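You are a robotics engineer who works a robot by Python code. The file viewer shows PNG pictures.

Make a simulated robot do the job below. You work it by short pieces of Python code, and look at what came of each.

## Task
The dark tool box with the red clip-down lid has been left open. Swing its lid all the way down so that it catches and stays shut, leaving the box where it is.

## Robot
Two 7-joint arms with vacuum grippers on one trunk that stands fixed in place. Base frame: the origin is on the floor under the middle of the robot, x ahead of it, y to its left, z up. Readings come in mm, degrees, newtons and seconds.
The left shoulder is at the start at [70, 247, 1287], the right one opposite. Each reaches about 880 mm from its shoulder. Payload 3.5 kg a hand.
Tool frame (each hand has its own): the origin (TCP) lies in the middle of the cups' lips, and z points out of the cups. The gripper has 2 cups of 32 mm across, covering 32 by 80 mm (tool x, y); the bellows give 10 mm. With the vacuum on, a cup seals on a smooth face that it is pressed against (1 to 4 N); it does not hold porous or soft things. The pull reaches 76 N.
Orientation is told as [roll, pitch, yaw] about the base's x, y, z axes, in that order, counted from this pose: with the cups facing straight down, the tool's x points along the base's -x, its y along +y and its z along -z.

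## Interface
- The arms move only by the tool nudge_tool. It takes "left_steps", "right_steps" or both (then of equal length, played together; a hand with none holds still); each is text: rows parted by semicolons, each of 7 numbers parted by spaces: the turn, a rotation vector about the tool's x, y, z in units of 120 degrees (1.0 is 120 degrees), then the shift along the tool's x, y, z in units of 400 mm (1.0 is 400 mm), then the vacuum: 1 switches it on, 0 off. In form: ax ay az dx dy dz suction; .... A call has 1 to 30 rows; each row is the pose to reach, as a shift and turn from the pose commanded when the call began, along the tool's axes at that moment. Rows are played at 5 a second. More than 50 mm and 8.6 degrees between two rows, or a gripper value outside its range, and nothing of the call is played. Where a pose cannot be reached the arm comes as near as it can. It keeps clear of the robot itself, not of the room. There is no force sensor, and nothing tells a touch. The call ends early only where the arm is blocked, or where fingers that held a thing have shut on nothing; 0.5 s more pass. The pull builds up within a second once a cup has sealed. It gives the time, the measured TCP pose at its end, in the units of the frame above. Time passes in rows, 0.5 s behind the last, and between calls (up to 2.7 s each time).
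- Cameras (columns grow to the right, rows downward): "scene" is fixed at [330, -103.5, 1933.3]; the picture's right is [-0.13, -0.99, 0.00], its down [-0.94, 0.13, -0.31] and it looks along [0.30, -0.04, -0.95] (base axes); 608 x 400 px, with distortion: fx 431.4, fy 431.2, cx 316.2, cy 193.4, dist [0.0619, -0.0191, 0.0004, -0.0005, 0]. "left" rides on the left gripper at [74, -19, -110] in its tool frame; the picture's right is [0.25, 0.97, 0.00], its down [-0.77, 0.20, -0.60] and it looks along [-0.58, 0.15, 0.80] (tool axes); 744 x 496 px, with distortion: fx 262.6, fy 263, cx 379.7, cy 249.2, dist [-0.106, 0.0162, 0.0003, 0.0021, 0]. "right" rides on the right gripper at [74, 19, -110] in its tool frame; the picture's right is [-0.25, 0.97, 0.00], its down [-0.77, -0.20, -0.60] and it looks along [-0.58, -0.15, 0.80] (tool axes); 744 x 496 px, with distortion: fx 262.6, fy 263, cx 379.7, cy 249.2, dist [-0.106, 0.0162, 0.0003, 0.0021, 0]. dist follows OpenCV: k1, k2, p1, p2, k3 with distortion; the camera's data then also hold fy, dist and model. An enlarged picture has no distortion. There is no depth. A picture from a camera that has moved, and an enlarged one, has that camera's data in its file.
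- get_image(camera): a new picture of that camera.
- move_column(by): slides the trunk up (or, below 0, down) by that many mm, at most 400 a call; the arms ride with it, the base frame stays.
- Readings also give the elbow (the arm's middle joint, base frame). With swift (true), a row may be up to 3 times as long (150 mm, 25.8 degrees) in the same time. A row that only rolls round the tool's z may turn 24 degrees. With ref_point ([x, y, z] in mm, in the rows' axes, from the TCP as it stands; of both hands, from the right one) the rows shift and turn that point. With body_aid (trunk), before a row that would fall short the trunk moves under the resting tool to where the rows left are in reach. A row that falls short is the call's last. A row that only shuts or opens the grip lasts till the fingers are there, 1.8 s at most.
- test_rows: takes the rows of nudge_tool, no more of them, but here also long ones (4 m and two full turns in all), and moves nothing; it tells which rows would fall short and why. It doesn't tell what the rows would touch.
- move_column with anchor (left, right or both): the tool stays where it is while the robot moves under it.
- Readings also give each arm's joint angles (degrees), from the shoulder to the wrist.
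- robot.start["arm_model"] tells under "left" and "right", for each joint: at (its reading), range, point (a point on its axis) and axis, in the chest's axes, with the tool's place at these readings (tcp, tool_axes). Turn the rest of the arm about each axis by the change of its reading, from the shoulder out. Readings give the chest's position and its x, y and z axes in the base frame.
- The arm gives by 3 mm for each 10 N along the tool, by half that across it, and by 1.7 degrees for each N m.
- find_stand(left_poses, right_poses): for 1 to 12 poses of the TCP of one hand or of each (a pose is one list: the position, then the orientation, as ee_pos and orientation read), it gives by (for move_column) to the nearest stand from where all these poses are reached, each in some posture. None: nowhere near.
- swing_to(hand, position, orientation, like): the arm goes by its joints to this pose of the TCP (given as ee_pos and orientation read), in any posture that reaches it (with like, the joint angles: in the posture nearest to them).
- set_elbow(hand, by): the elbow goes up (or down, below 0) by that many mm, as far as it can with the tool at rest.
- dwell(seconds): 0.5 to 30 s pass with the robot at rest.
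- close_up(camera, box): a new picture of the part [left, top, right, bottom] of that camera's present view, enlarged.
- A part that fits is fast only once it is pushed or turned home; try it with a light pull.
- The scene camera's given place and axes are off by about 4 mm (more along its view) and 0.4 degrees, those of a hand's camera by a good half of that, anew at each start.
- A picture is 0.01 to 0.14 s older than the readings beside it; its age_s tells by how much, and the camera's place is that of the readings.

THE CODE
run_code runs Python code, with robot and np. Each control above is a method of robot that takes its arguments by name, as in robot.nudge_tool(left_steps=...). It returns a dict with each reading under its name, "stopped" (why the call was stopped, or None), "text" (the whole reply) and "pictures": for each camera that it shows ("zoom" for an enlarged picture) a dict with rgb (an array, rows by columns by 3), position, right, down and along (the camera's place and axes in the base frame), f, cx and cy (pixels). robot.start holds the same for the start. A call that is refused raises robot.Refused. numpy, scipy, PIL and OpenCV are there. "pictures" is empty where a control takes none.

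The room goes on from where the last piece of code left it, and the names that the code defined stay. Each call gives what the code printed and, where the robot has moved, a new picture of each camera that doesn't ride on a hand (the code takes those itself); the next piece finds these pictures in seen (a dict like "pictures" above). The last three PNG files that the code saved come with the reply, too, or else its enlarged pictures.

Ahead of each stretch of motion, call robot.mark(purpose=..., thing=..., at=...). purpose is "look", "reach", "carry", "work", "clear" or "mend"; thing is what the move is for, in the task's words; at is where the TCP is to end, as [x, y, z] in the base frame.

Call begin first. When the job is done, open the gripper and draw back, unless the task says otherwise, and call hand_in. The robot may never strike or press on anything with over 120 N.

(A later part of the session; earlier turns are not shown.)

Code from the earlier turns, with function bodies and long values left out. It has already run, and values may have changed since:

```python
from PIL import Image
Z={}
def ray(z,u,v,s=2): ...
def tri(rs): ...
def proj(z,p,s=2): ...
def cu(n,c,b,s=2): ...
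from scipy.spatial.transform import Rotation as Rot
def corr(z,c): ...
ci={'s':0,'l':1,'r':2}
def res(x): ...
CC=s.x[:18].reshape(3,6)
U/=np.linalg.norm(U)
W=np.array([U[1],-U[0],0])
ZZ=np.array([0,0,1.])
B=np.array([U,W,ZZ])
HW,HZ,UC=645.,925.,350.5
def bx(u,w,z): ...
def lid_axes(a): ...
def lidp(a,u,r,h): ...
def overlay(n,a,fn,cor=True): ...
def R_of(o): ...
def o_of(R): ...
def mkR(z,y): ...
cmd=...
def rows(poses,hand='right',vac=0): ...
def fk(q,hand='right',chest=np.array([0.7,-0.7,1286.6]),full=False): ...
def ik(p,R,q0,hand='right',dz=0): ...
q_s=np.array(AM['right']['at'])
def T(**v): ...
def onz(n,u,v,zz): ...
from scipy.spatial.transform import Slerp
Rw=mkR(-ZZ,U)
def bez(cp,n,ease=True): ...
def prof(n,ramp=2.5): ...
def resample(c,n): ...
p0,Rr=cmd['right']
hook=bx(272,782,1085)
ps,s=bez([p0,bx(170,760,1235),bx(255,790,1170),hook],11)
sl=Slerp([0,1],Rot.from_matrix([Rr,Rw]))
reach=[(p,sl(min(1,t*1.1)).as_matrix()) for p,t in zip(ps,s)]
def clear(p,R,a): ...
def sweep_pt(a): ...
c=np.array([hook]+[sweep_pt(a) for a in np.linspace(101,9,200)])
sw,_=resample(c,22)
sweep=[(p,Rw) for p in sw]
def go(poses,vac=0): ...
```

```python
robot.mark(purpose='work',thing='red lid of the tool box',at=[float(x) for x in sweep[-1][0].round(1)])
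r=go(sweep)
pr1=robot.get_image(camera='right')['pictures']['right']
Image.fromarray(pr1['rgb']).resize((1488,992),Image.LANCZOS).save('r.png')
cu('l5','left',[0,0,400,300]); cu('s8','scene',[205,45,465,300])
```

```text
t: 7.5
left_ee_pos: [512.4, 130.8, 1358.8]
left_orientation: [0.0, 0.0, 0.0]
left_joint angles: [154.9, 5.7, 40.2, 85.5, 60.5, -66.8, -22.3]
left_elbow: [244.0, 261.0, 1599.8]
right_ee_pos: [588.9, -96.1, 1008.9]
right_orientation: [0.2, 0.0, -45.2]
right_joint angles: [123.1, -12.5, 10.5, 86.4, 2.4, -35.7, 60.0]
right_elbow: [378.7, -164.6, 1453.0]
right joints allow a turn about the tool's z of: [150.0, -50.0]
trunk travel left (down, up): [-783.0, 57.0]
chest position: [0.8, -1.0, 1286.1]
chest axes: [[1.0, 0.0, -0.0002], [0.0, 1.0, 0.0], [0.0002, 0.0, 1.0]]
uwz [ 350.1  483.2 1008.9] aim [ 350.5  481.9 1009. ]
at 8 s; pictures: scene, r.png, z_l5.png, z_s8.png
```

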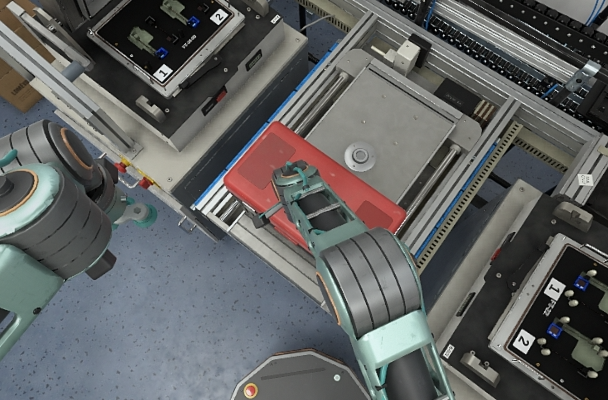

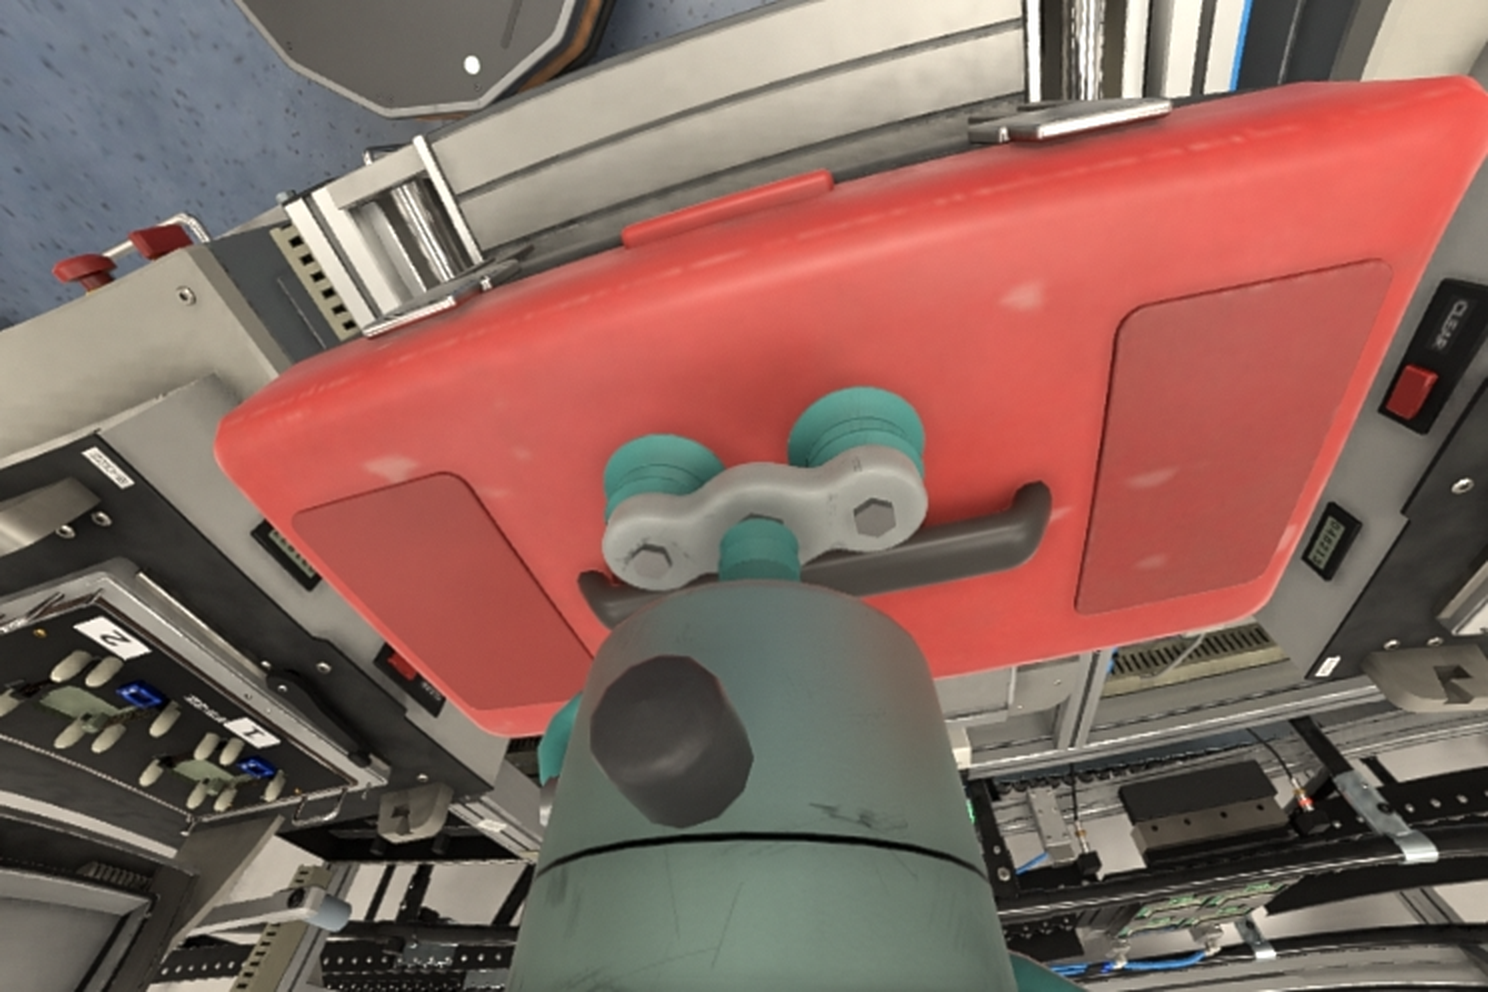

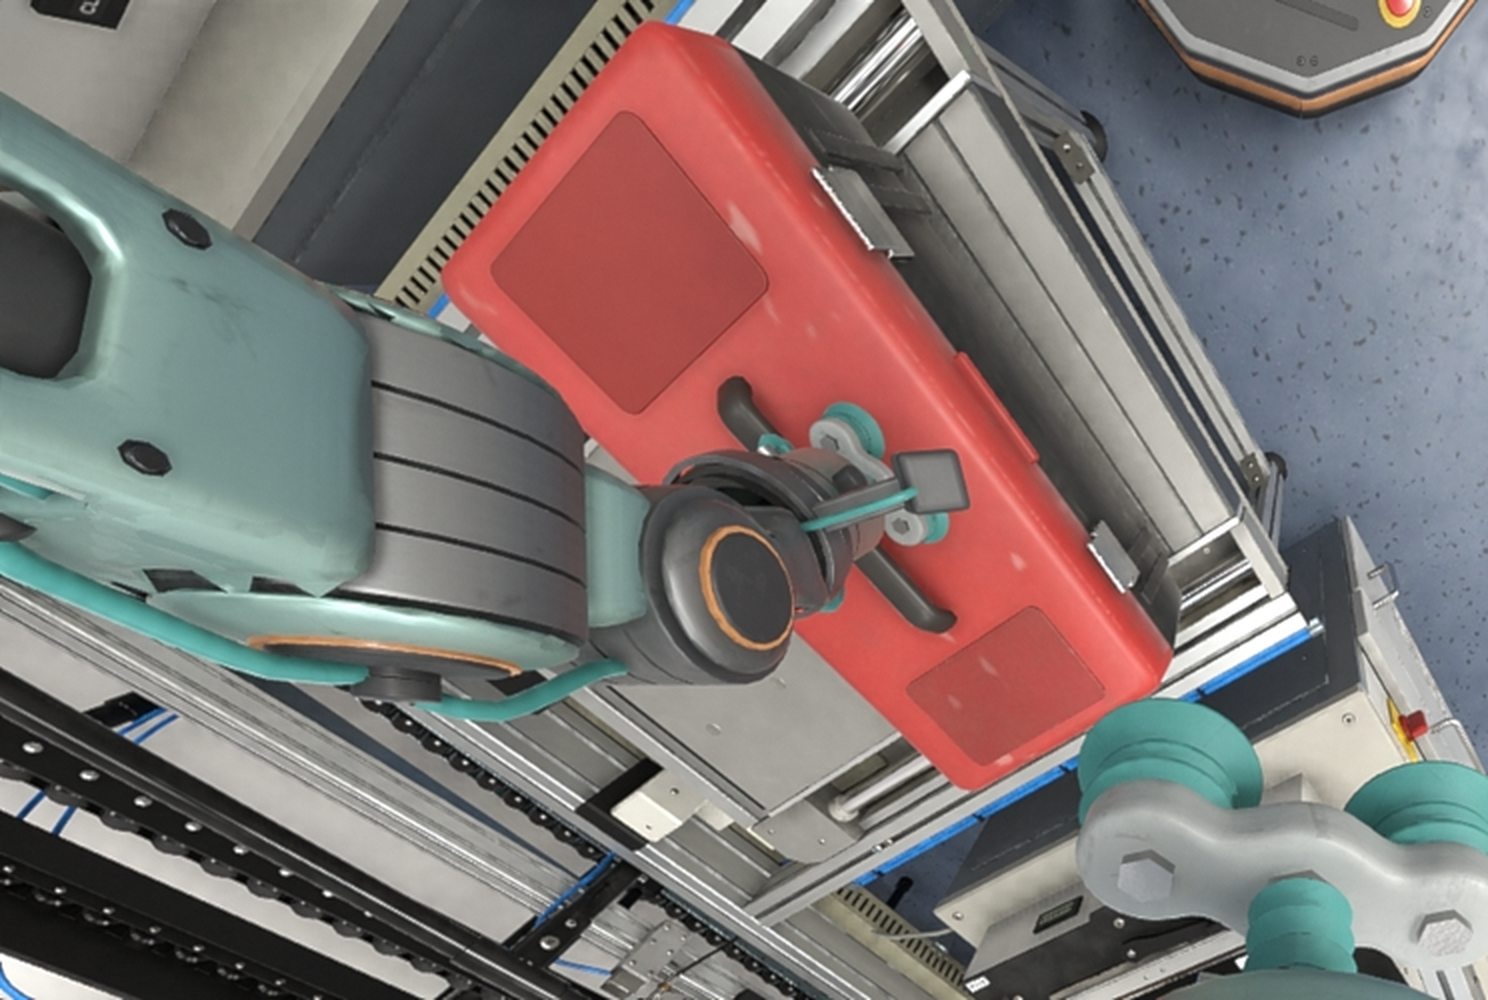

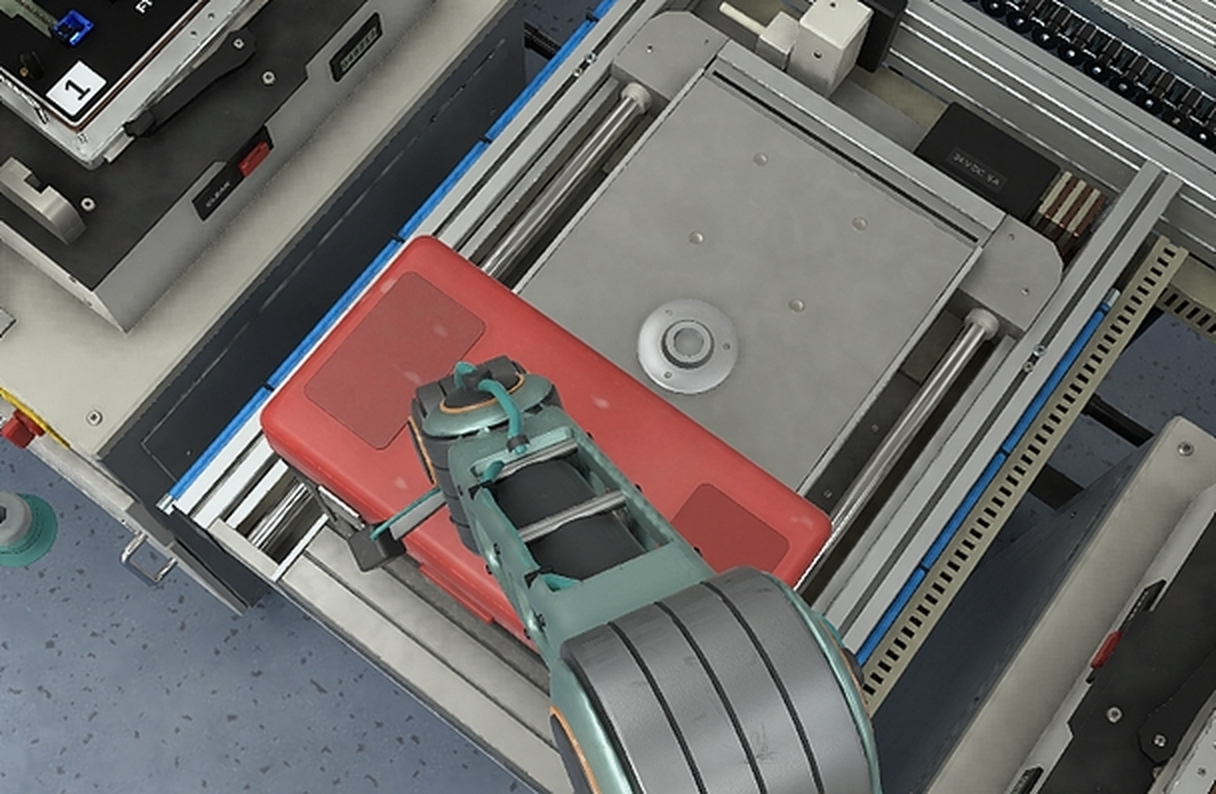

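```python
cu('l6','left',[170,0,320,100]); cu('l7','left',[240,120,370,215]); cu('r3','right',[420,20,744,320])
```

```text
at 8 s; pictures: z_l6.png, z_l7.png, z_r3.png
```

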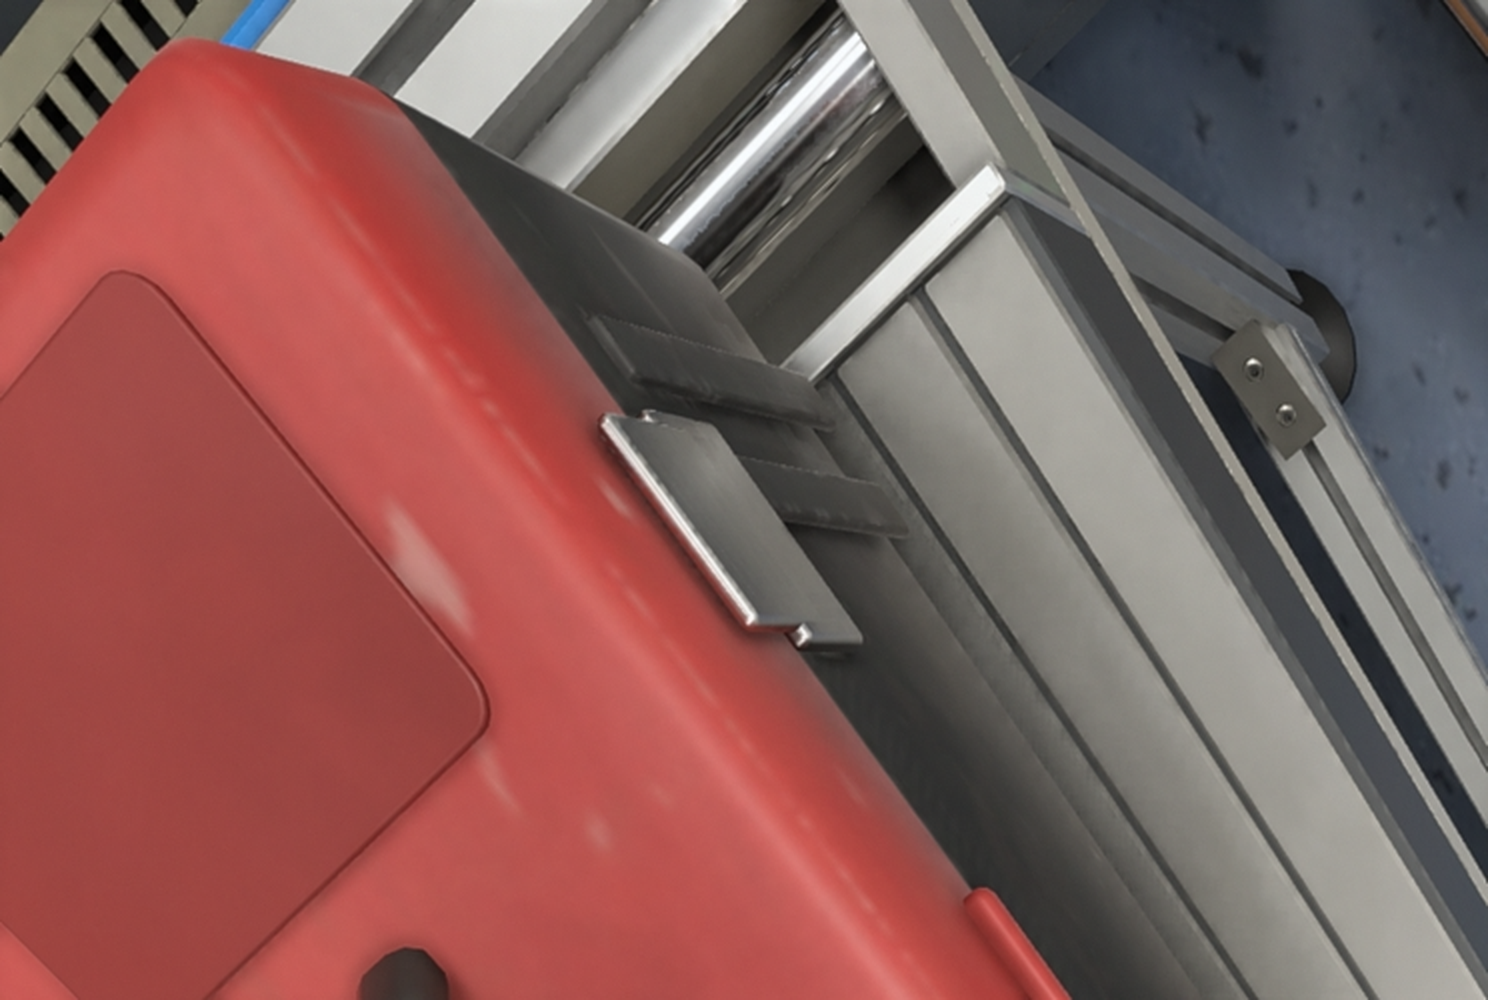

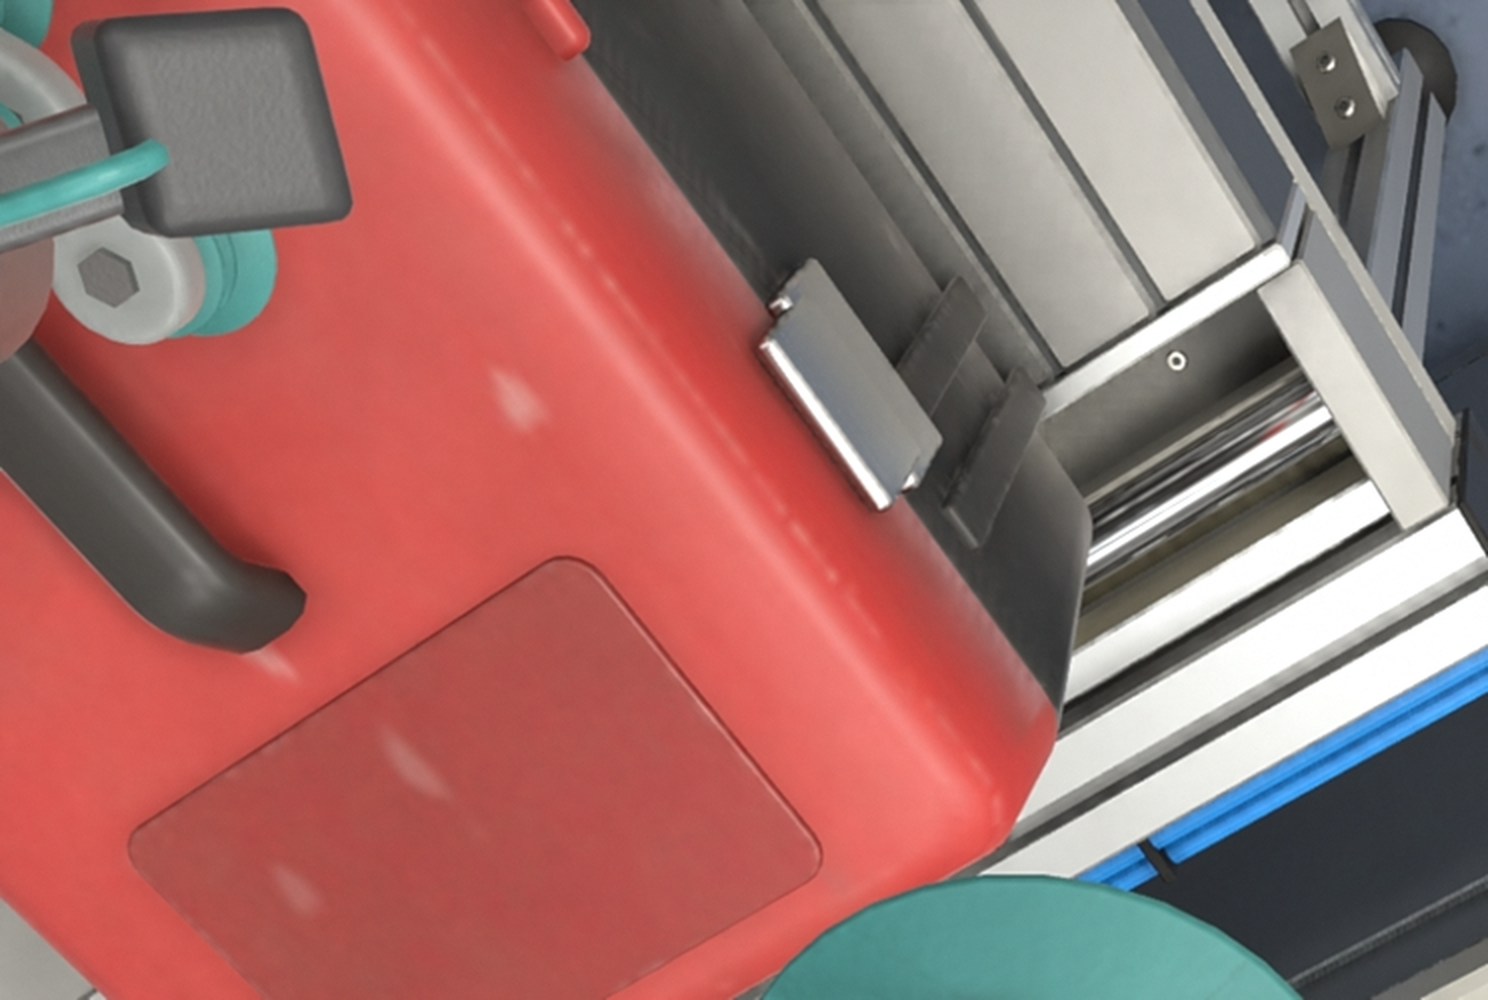

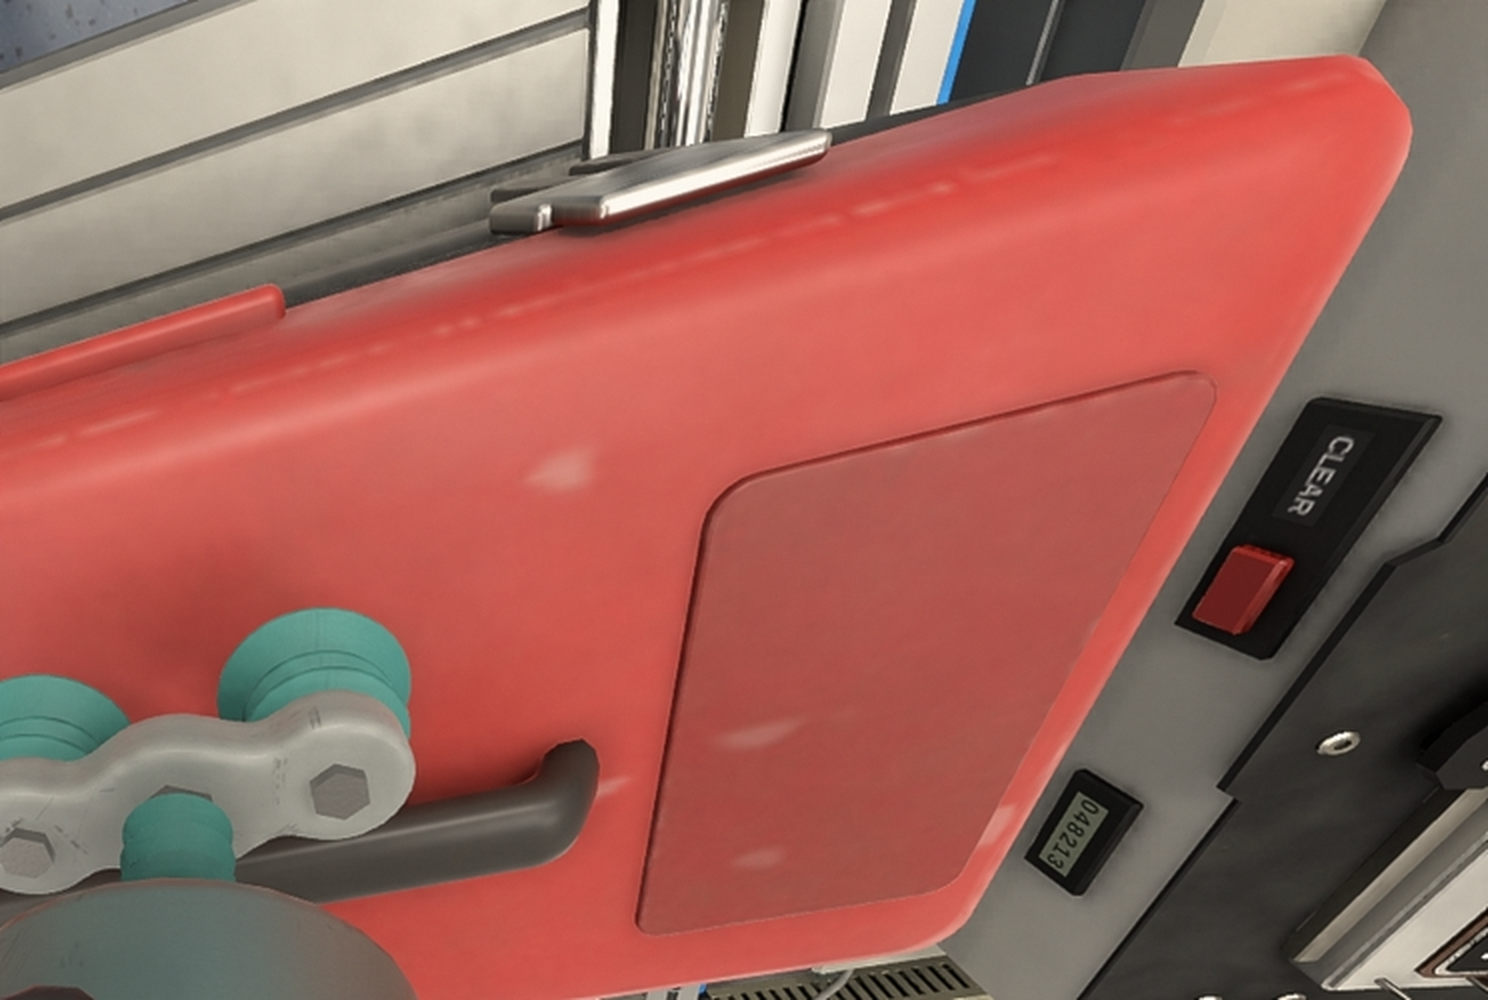

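```python
def T(**v):
    p,e=tri([ray(corr(Z[c],CC[ci[c[0]]]) if c[0]!='r' else Z[c],*uv) for c,uv in v.items()]); return (B@p).round(1),e
print('smudge',T(l7=(518,402),r3=(563,472),s8=(402,484)))
print('smudge2',T(l7=(412,762),r3=(757,735)))
print('smudge3',T(l7=(296,892),r3=(757,858),s8=(440,330)))
print('panel FR',T(l7=(562,558),r3=(722,492),s8=(384,448)))
print('panel FL',T(l7=(820,858),r3=(1208,378),s8=(305,390)))
print('panel BR',T(l7=(130,848),r3=(643,928),s8=(484,326)))
print('clipL top R',T(l7=(765,346),r3=(603,207)))
print('clipL top L',T(l7=(884,506),r3=(826,135)))
print('catchL top R',T(l7=(778,302),r3=(543,212)))
print('catchL bot R',T(l7=(812,260),r3=(491,207)))
print('handle foot',T(l7=(275,595),r3=(570,760)))
```

```text
smudge (array([425.1, 463.7, 983.3]), [1.3, 3.2, 2.7])
smudge2 (array([468.3, 529.7, 988.3]), [1.9, 1.9])
smudge3 (array([478.6, 576.5, 982.9]), [1.4, 2.7, 1.3])
panel FR (array([451.8, 475.4, 986. ]), [1.8, 4.7, 3.1])
panel FL (array([526.5, 474.8, 985.8]), [0.7, 3.1, 2.5])
panel BR (array([454.6, 600.4, 980.8]), [1.7, 2.5, 0.9])
clipL top R (array([442.7, 427.1, 958.5]), [1.1, 1.1])
clipL top L (array([479.3, 427.2, 956.7]), [1.5, 1.5])
catchL top R (array([439.5, 426.8, 940.1]), [0.8, 0.8])
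catchL bot R (array([439.2, 425.9, 911.9]), [0.8, 0.8])
handle foot (array([430.1, 529.1, 985.4]), [2.2, 2.2])
at 8 s; pictures: none, as the robot has not moved
```

```python
press=[(bx(UC,w,z),Rw) for w,z in [(478,1000),(474,988),(473,978),(473,970),(473,964),(473,960)]]
robot.mark(purpose='work',thing='red lid of the tool box',at=[float(x) for x in press[-1][0].round(1)])
r=go(press)
cu('l8','left',[170,0,320,100]); cu('l9','left',[240,120,370,215]); cu('r4','right',[420,20,744,320])
```

```text
t: 9.1
left_ee_pos: [510.0, 132.2, 1358.1]
left_orientation: [0.0, -0.1, 0.0]
left_joint angles: [154.8, 5.8, 40.3, 85.6, 60.5, -66.6, -22.2]
left_elbow: [245.1, 262.3, 1601.1]
right_ee_pos: [580.7, -89.1, 968.6]
right_orientation: [0.6, -0.1, -45.2]
right_joint angles: [118.3, -13.6, 10.4, 85.2, 3.2, -31.7, 60.3]
right_elbow: [385.6, -156.0, 1425.2]
right joints allow a turn about the tool's z of: [150.0, -50.0]
trunk travel left (down, up): [-783.0, 57.0]
chest position: [-1.2, -0.0, 1287.0]
chest axes: [[1.0, -0.0001, 0.0017], [0.0001, 1.0, -0.0001], [-0.0017, 0.0001, 1.0]]
uwz [349.3 472.4 968.6] aim [350.5 473.  960. ]
at 9 s; pictures: scene, z_l8.png, z_l9.png, z_r4.png
```

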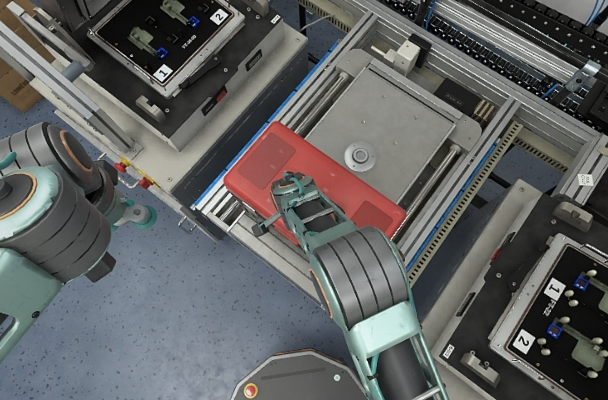

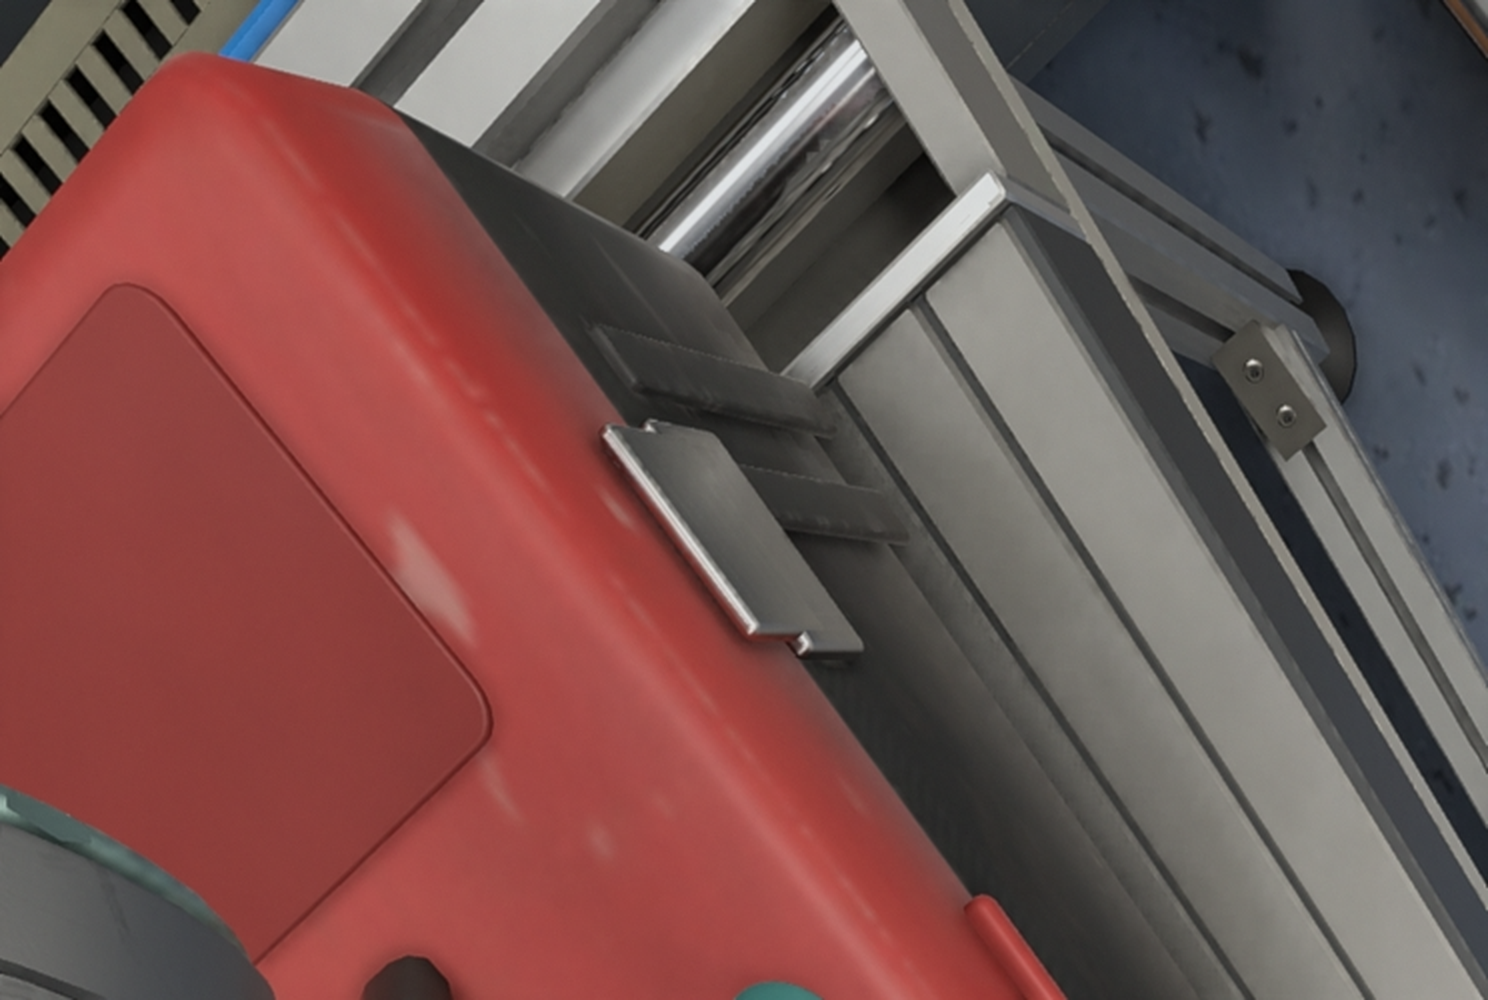

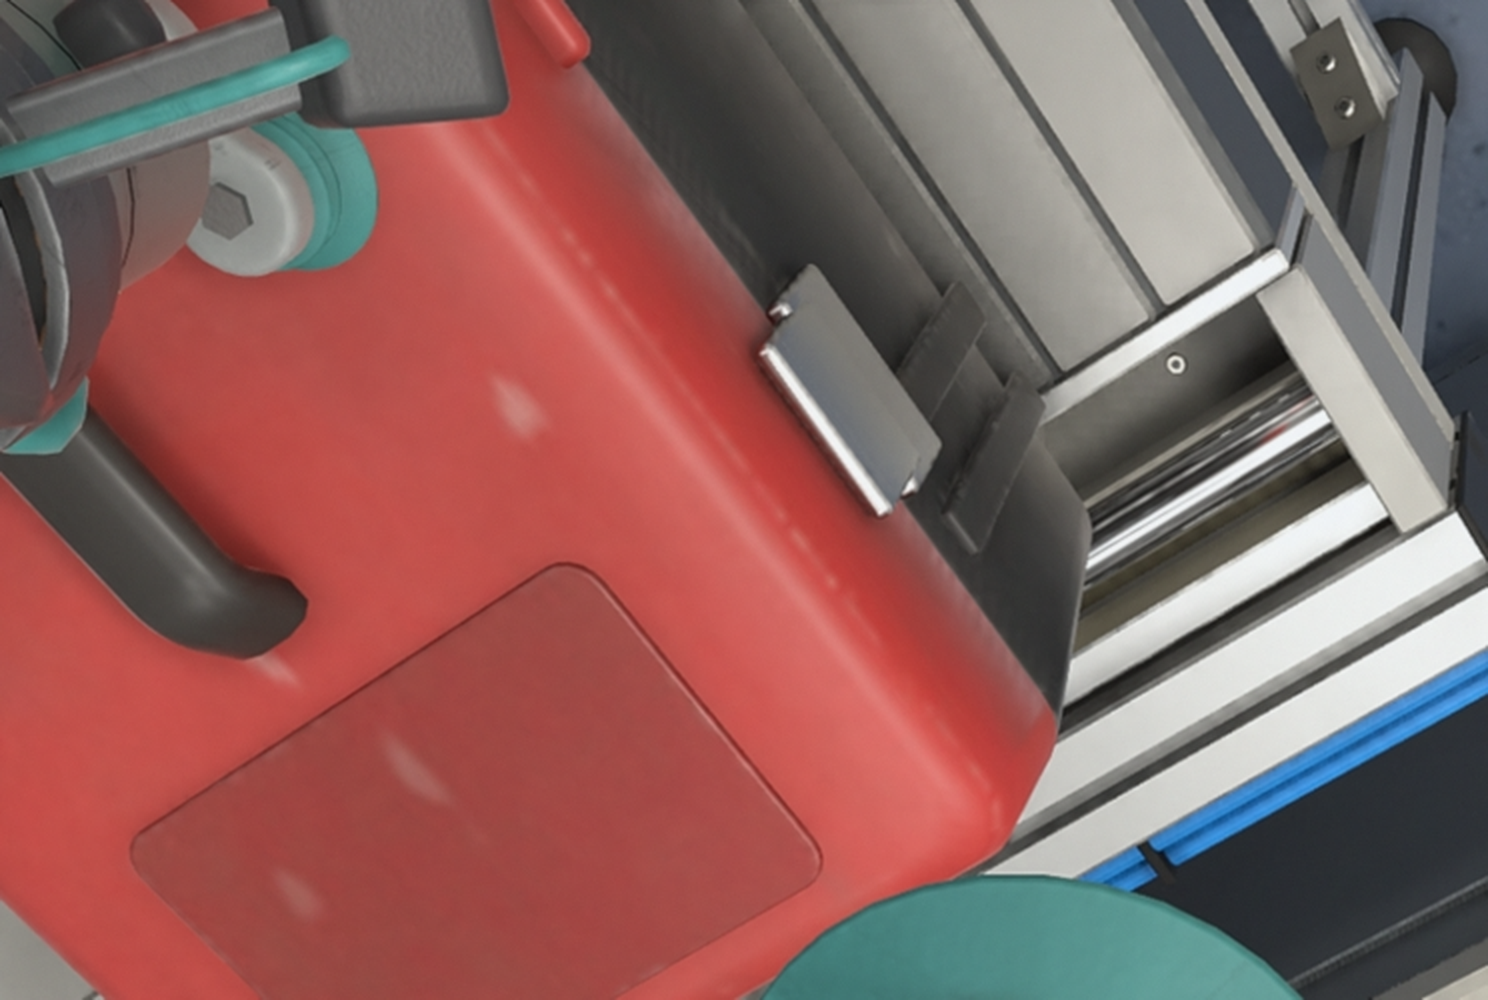

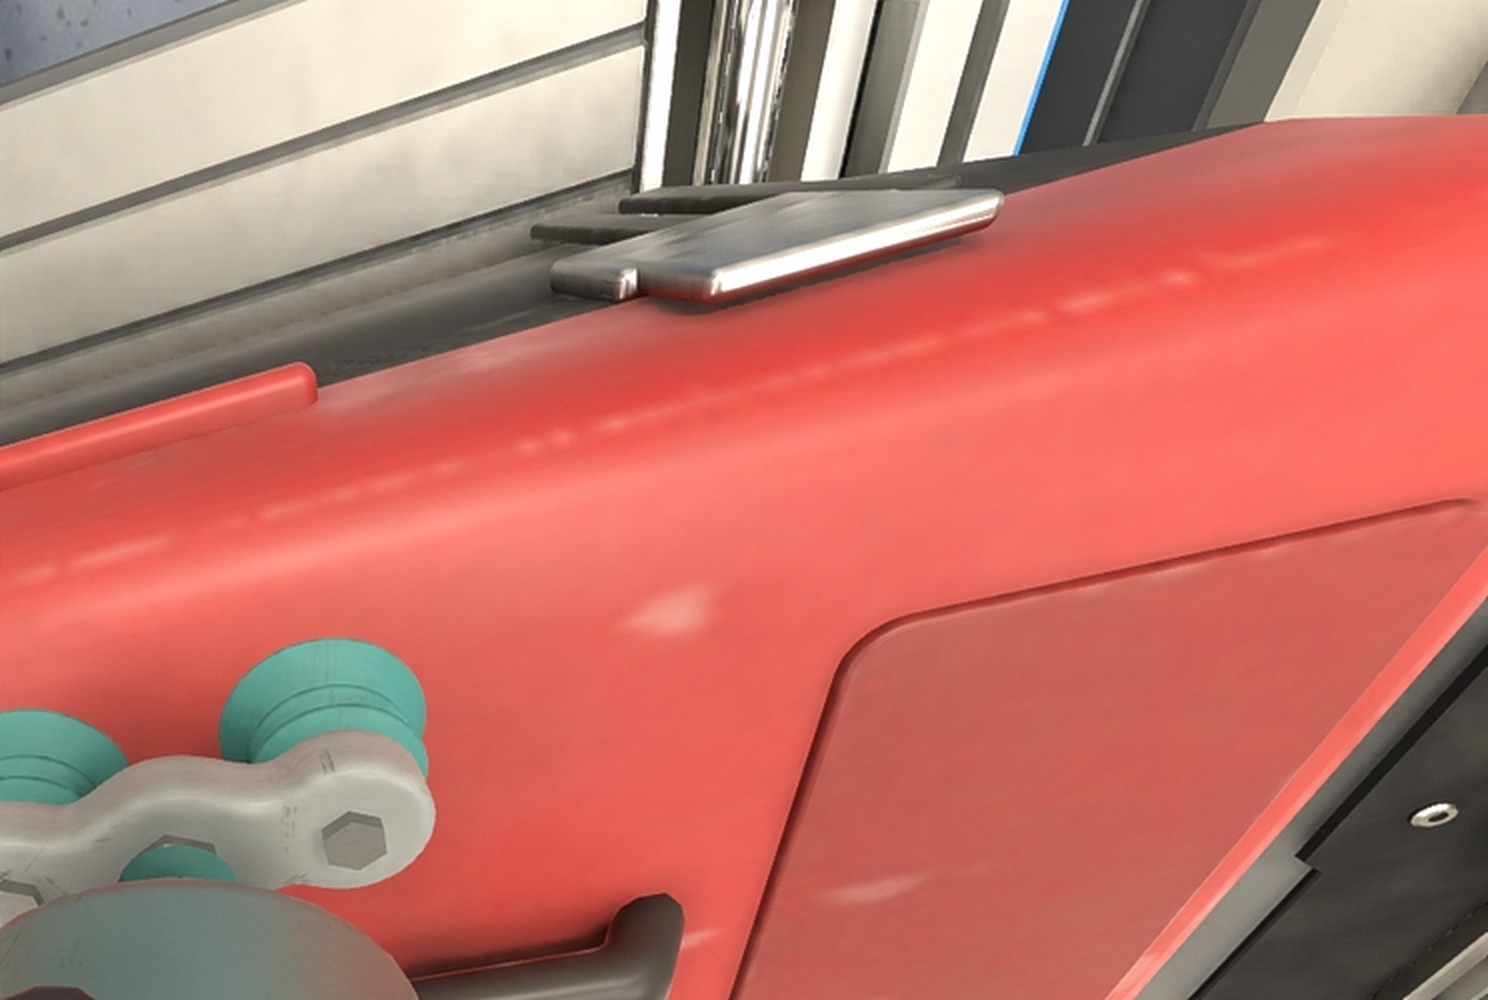

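```python
pull=[(bx(UC,473,z),Rw) for z in [965,971,976,979,980.3,981.2]]
robot.mark(purpose='work',thing='red lid of the tool box (light pull to check the catch)',at=[float(x) for x in pull[-1][0].round(1)])
r=go(pull,vac=1)
cu('l10','left',[170,0,320,100]); cu('l11','left',[240,120,370,215]); cu('r5','right',[420,20,744,320])
```

```text
t: 10.6
left_ee_pos: [514.6, 131.5, 1357.5]
left_orientation: [0.0, 0.1, 0.0]
left_joint angles: [154.9, 5.7, 40.2, 85.5, 60.5, -66.8, -22.3]
left_elbow: [244.2, 259.3, 1604.0]
right_ee_pos: [582.6, -91.0, 976.9]
right_orientation: [-0.1, 1.2, -45.2]
right_joint angles: [119.4, -12.8, 10.8, 85.4, 2.8, -33.8, 60.1]
right_elbow: [387.9, -163.1, 1430.2]
right joints allow a turn about the tool's z of: [150.0, -50.0]
trunk travel left (down, up): [-783.0, 57.0]
chest position: [2.2, 0.2, 1286.2]
chest axes: [[1.0, -0.0001, -0.0015], [0.0001, 1.0, 0.0005], [0.0015, -0.0005, 1.0]]
uwz [349.3 475.1 976.9] aim [350.5 473.  981.2]
at 11 s; pictures: scene, z_l10.png, z_l11.png, z_r5.png
```

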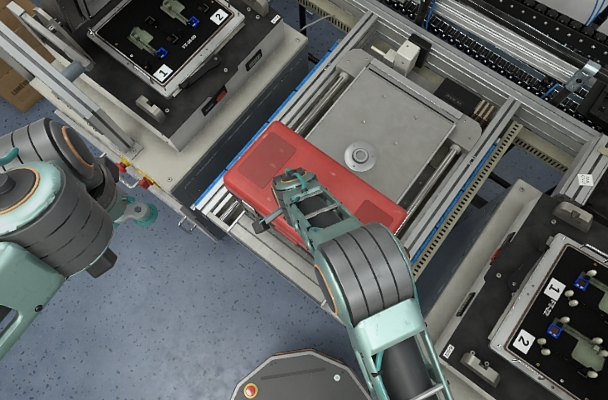

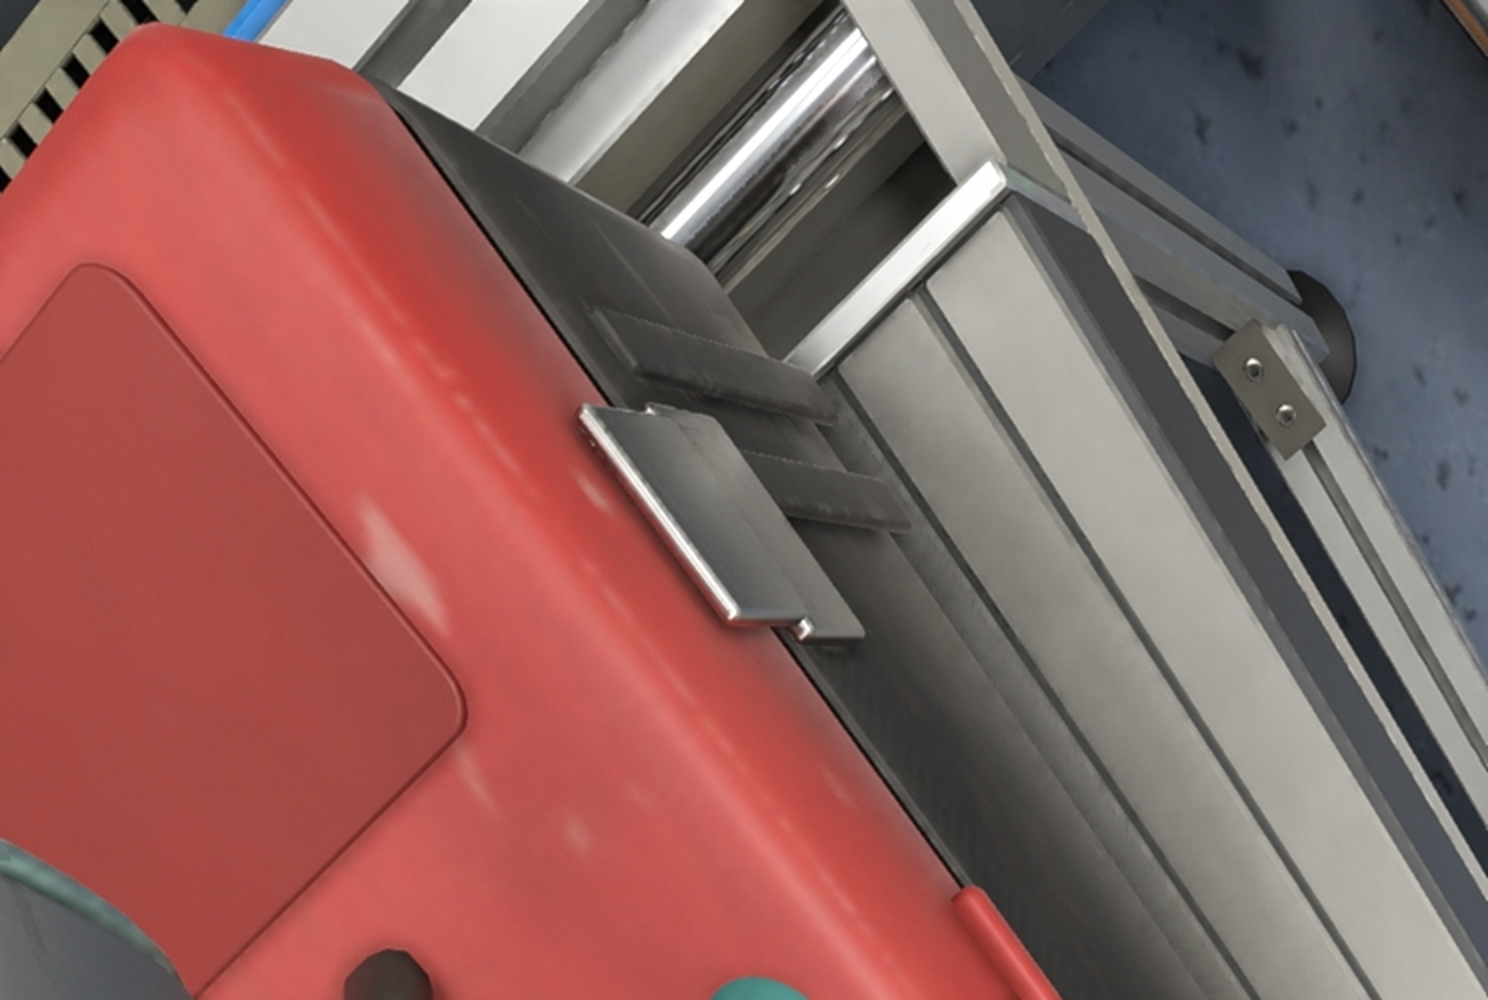

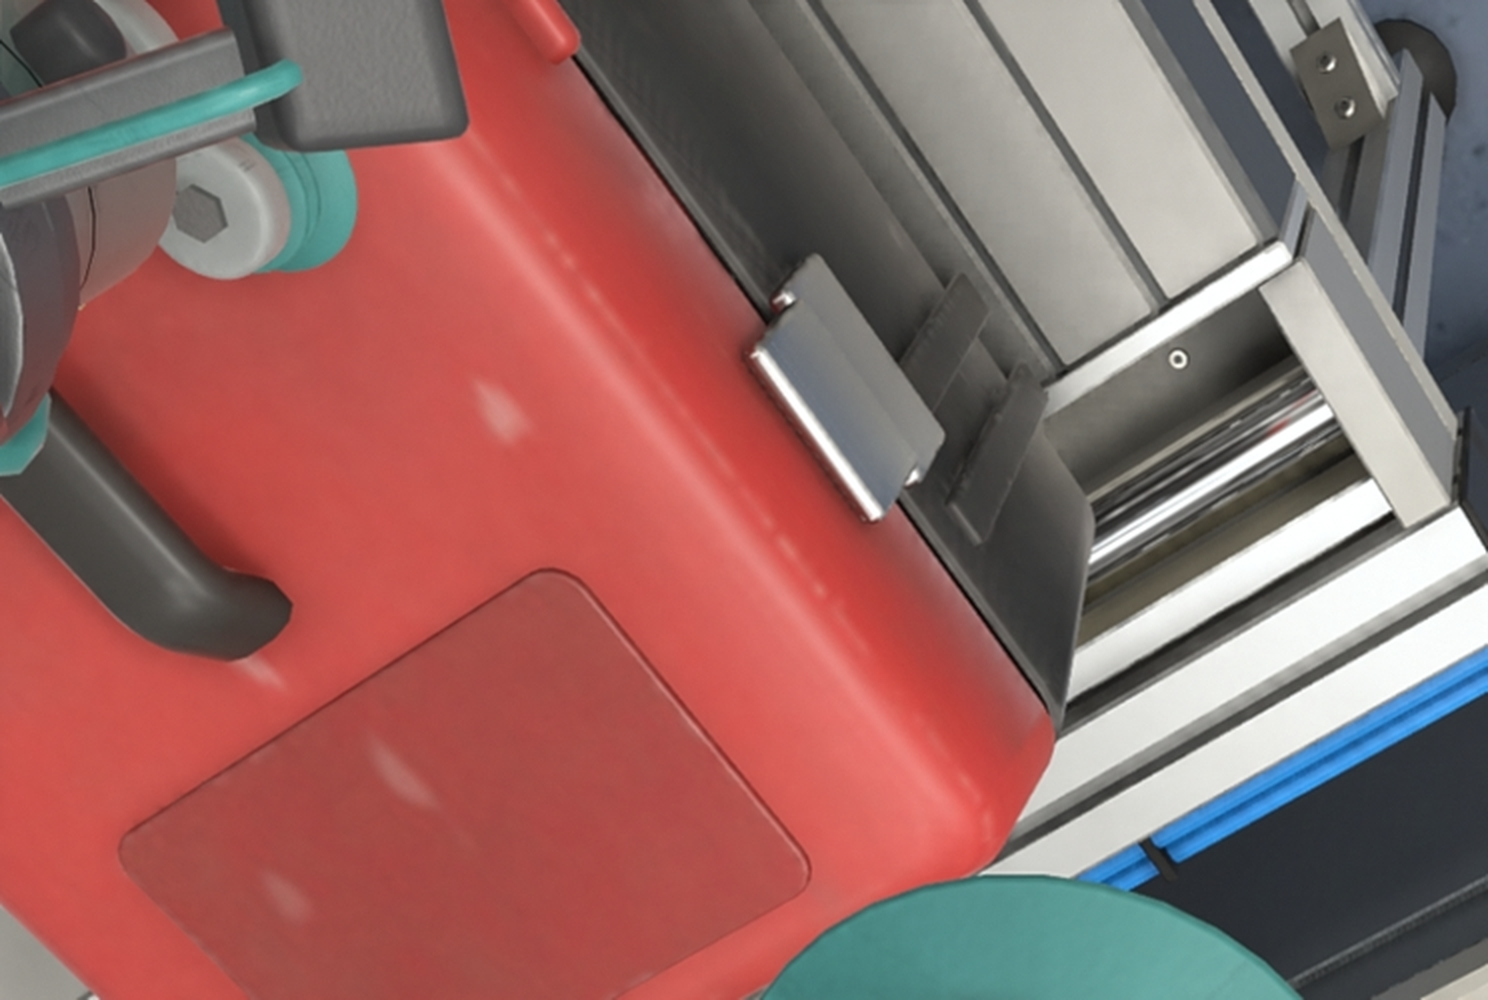

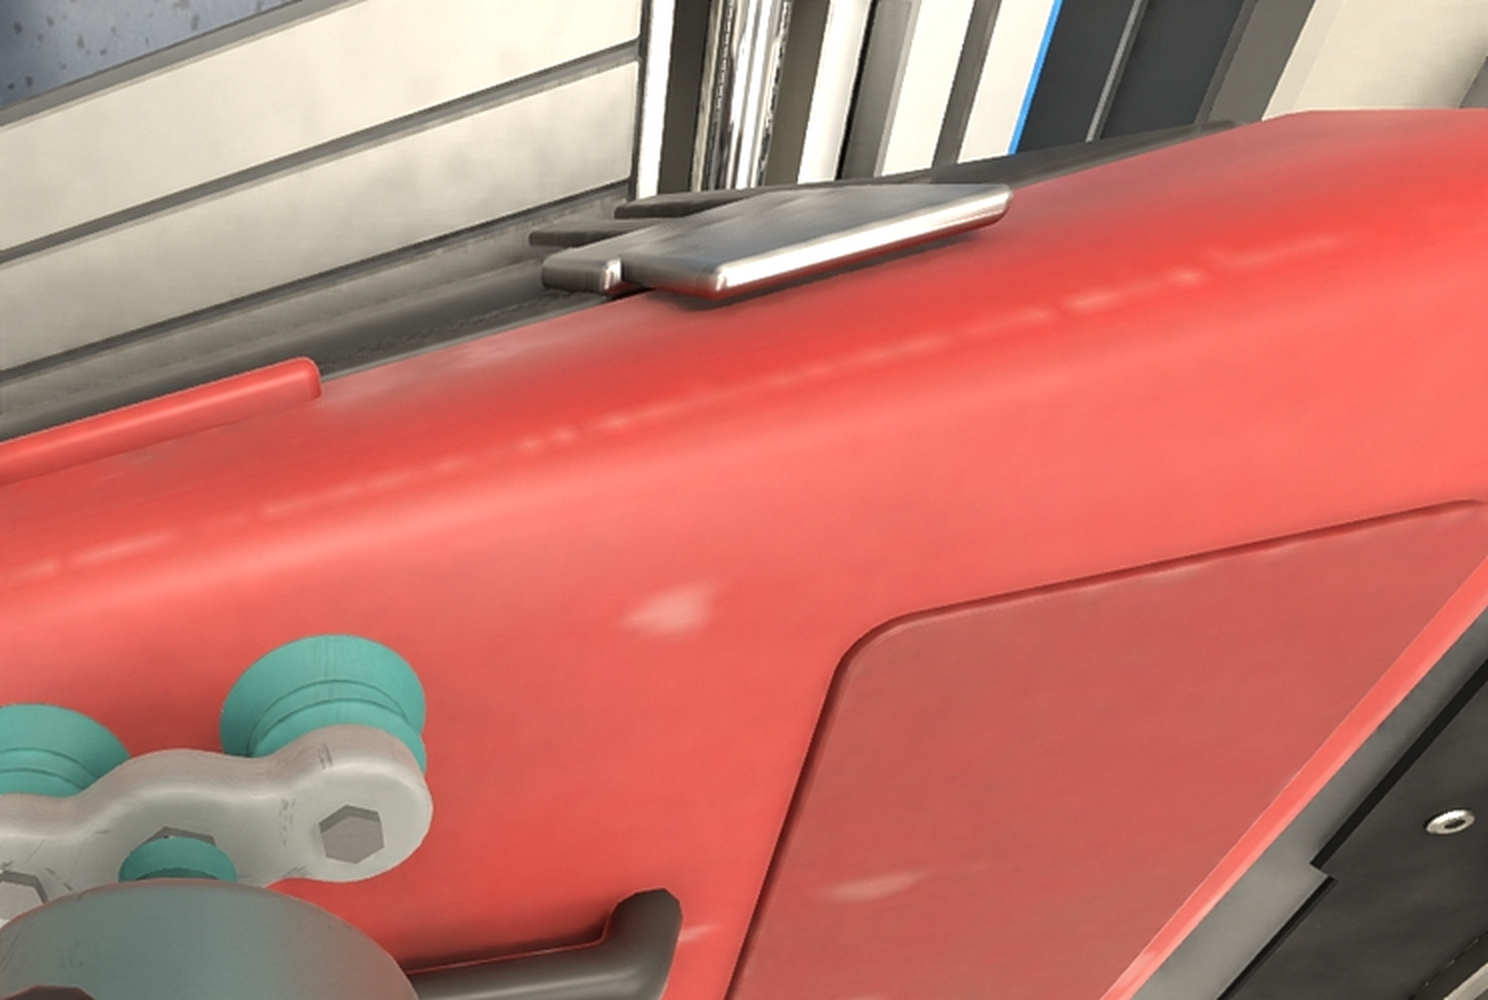

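```python
Ct=np.array([[-0.2528,0.9675,0],[-0.7706,-0.2018,-0.6046],[-0.585,-0.1523,0.7966]]); ct=np.array([74,19,-110.])
def tray(n,u,v):
    z=Z[n]; u=(u+.5)/2-.5; v=(v+.5)/2-.5
    return Ct[2]+Ct[0]*(u-z['cx'])/z['f']+Ct[1]*(v-z['cy'])/z['f']
for n,uv in [('r3',(341,790)),('r4',(355,838)),('r5',(352,832))]:
    d=tray(n,*uv); print(n,(ct+d*(-74/d[0])).round(1))
def onw(n,u,v,w):
    o,d=ray(corr(Z[n],CC[1]) if n[0]=='l' else Z[n],u,v); return (B@(o+d*(w-o@W)/(d@W))).round(1)
for n,a,b in [('l6',(750,624),(802,636)),('l8',(753,633),(804,644)),('l10',(733,618),(805,632))]:
    print(n,onw(n,*a,431),onw(n,*b,431))
def onu(n,u,v,uu):
    o,d=ray(Z[n],u,v); return (B@(o+d*(uu-o@U)/(d@U))).round(1)
for n,a,b in [('r3',(603,207),(543,212)),('r4',(714,283),(624,280)),('r5',(720,277),(612,273))]:
    print(n,onu(n,*a,443.5),onu(n,*b,440.5))
```

```text
r3 [  0.   25.1 -23.8]
r4 [  0.   25.2 -34.5]
r5 [  0.   25.  -33.2]
l6 [259.2 431.  950.9] [261.1 431.  929.3]
l8 [258.9 431.  946.3] [260.8 431.  924.7]
l10 [259.2 431.  962.1] [261.2 431.  931.5]
r3 [443.5 426.7 954.9] [440.5 426.7 936. ]
r4 [443.5 427.8 952.2] [440.5 428.  932. ]
r5 [443.5 427.6 959.3] [440.5 427.3 932.7]
at 11 s; pictures: none, as the robot has not moved
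```

```python
def arc(a): return (lidp(a,UC,172,44.6), mkR(-lid_axes(a)[1],U))
re=[arc(a) for a in [6,8.5,9,7,4,1]]+[(bx(UC,473,z),Rw) for z in [965,959,955]]
robot.mark(purpose='mend',thing='red lid of the tool box (lift clear, press home again)',at=[float(x) for x in re[-1][0].round(1)])
r=go(re,vac=1)
cu('l12','left',[170,0,320,100]); cu('r6','right',[420,20,744,320])
```

```text
t: 12.6
left_ee_pos: [507.8, 131.8, 1359.9]
left_orientation: [0.0, -0.2, 0.0]
left_joint angles: [154.8, 5.9, 40.4, 85.8, 60.5, -66.6, -22.1]
left_elbow: [243.3, 262.2, 1602.2]
right_ee_pos: [581.6, -89.0, 970.8]
right_orientation: [0.0, -0.3, -45.1]
right_joint angles: [117.9, -13.6, 10.5, 84.4, 3.8, -32.7, 60.1]
right_elbow: [388.4, -157.2, 1423.7]
right joints allow a turn about the tool's z of: [150.0, -50.0]
trunk travel left (down, up): [-783.0, 57.0]
chest position: [-5.1, 0.7, 1286.3]
chest axes: [[1.0, -0.0003, 0.0039], [0.0003, 1.0, -0.0004], [-0.0039, 0.0004, 1.0]]
uwz [350.  473.  970.8] aim [350.5 473.  955. ]
at 13 s; pictures: scene, z_l12.png, z_r6.png
```

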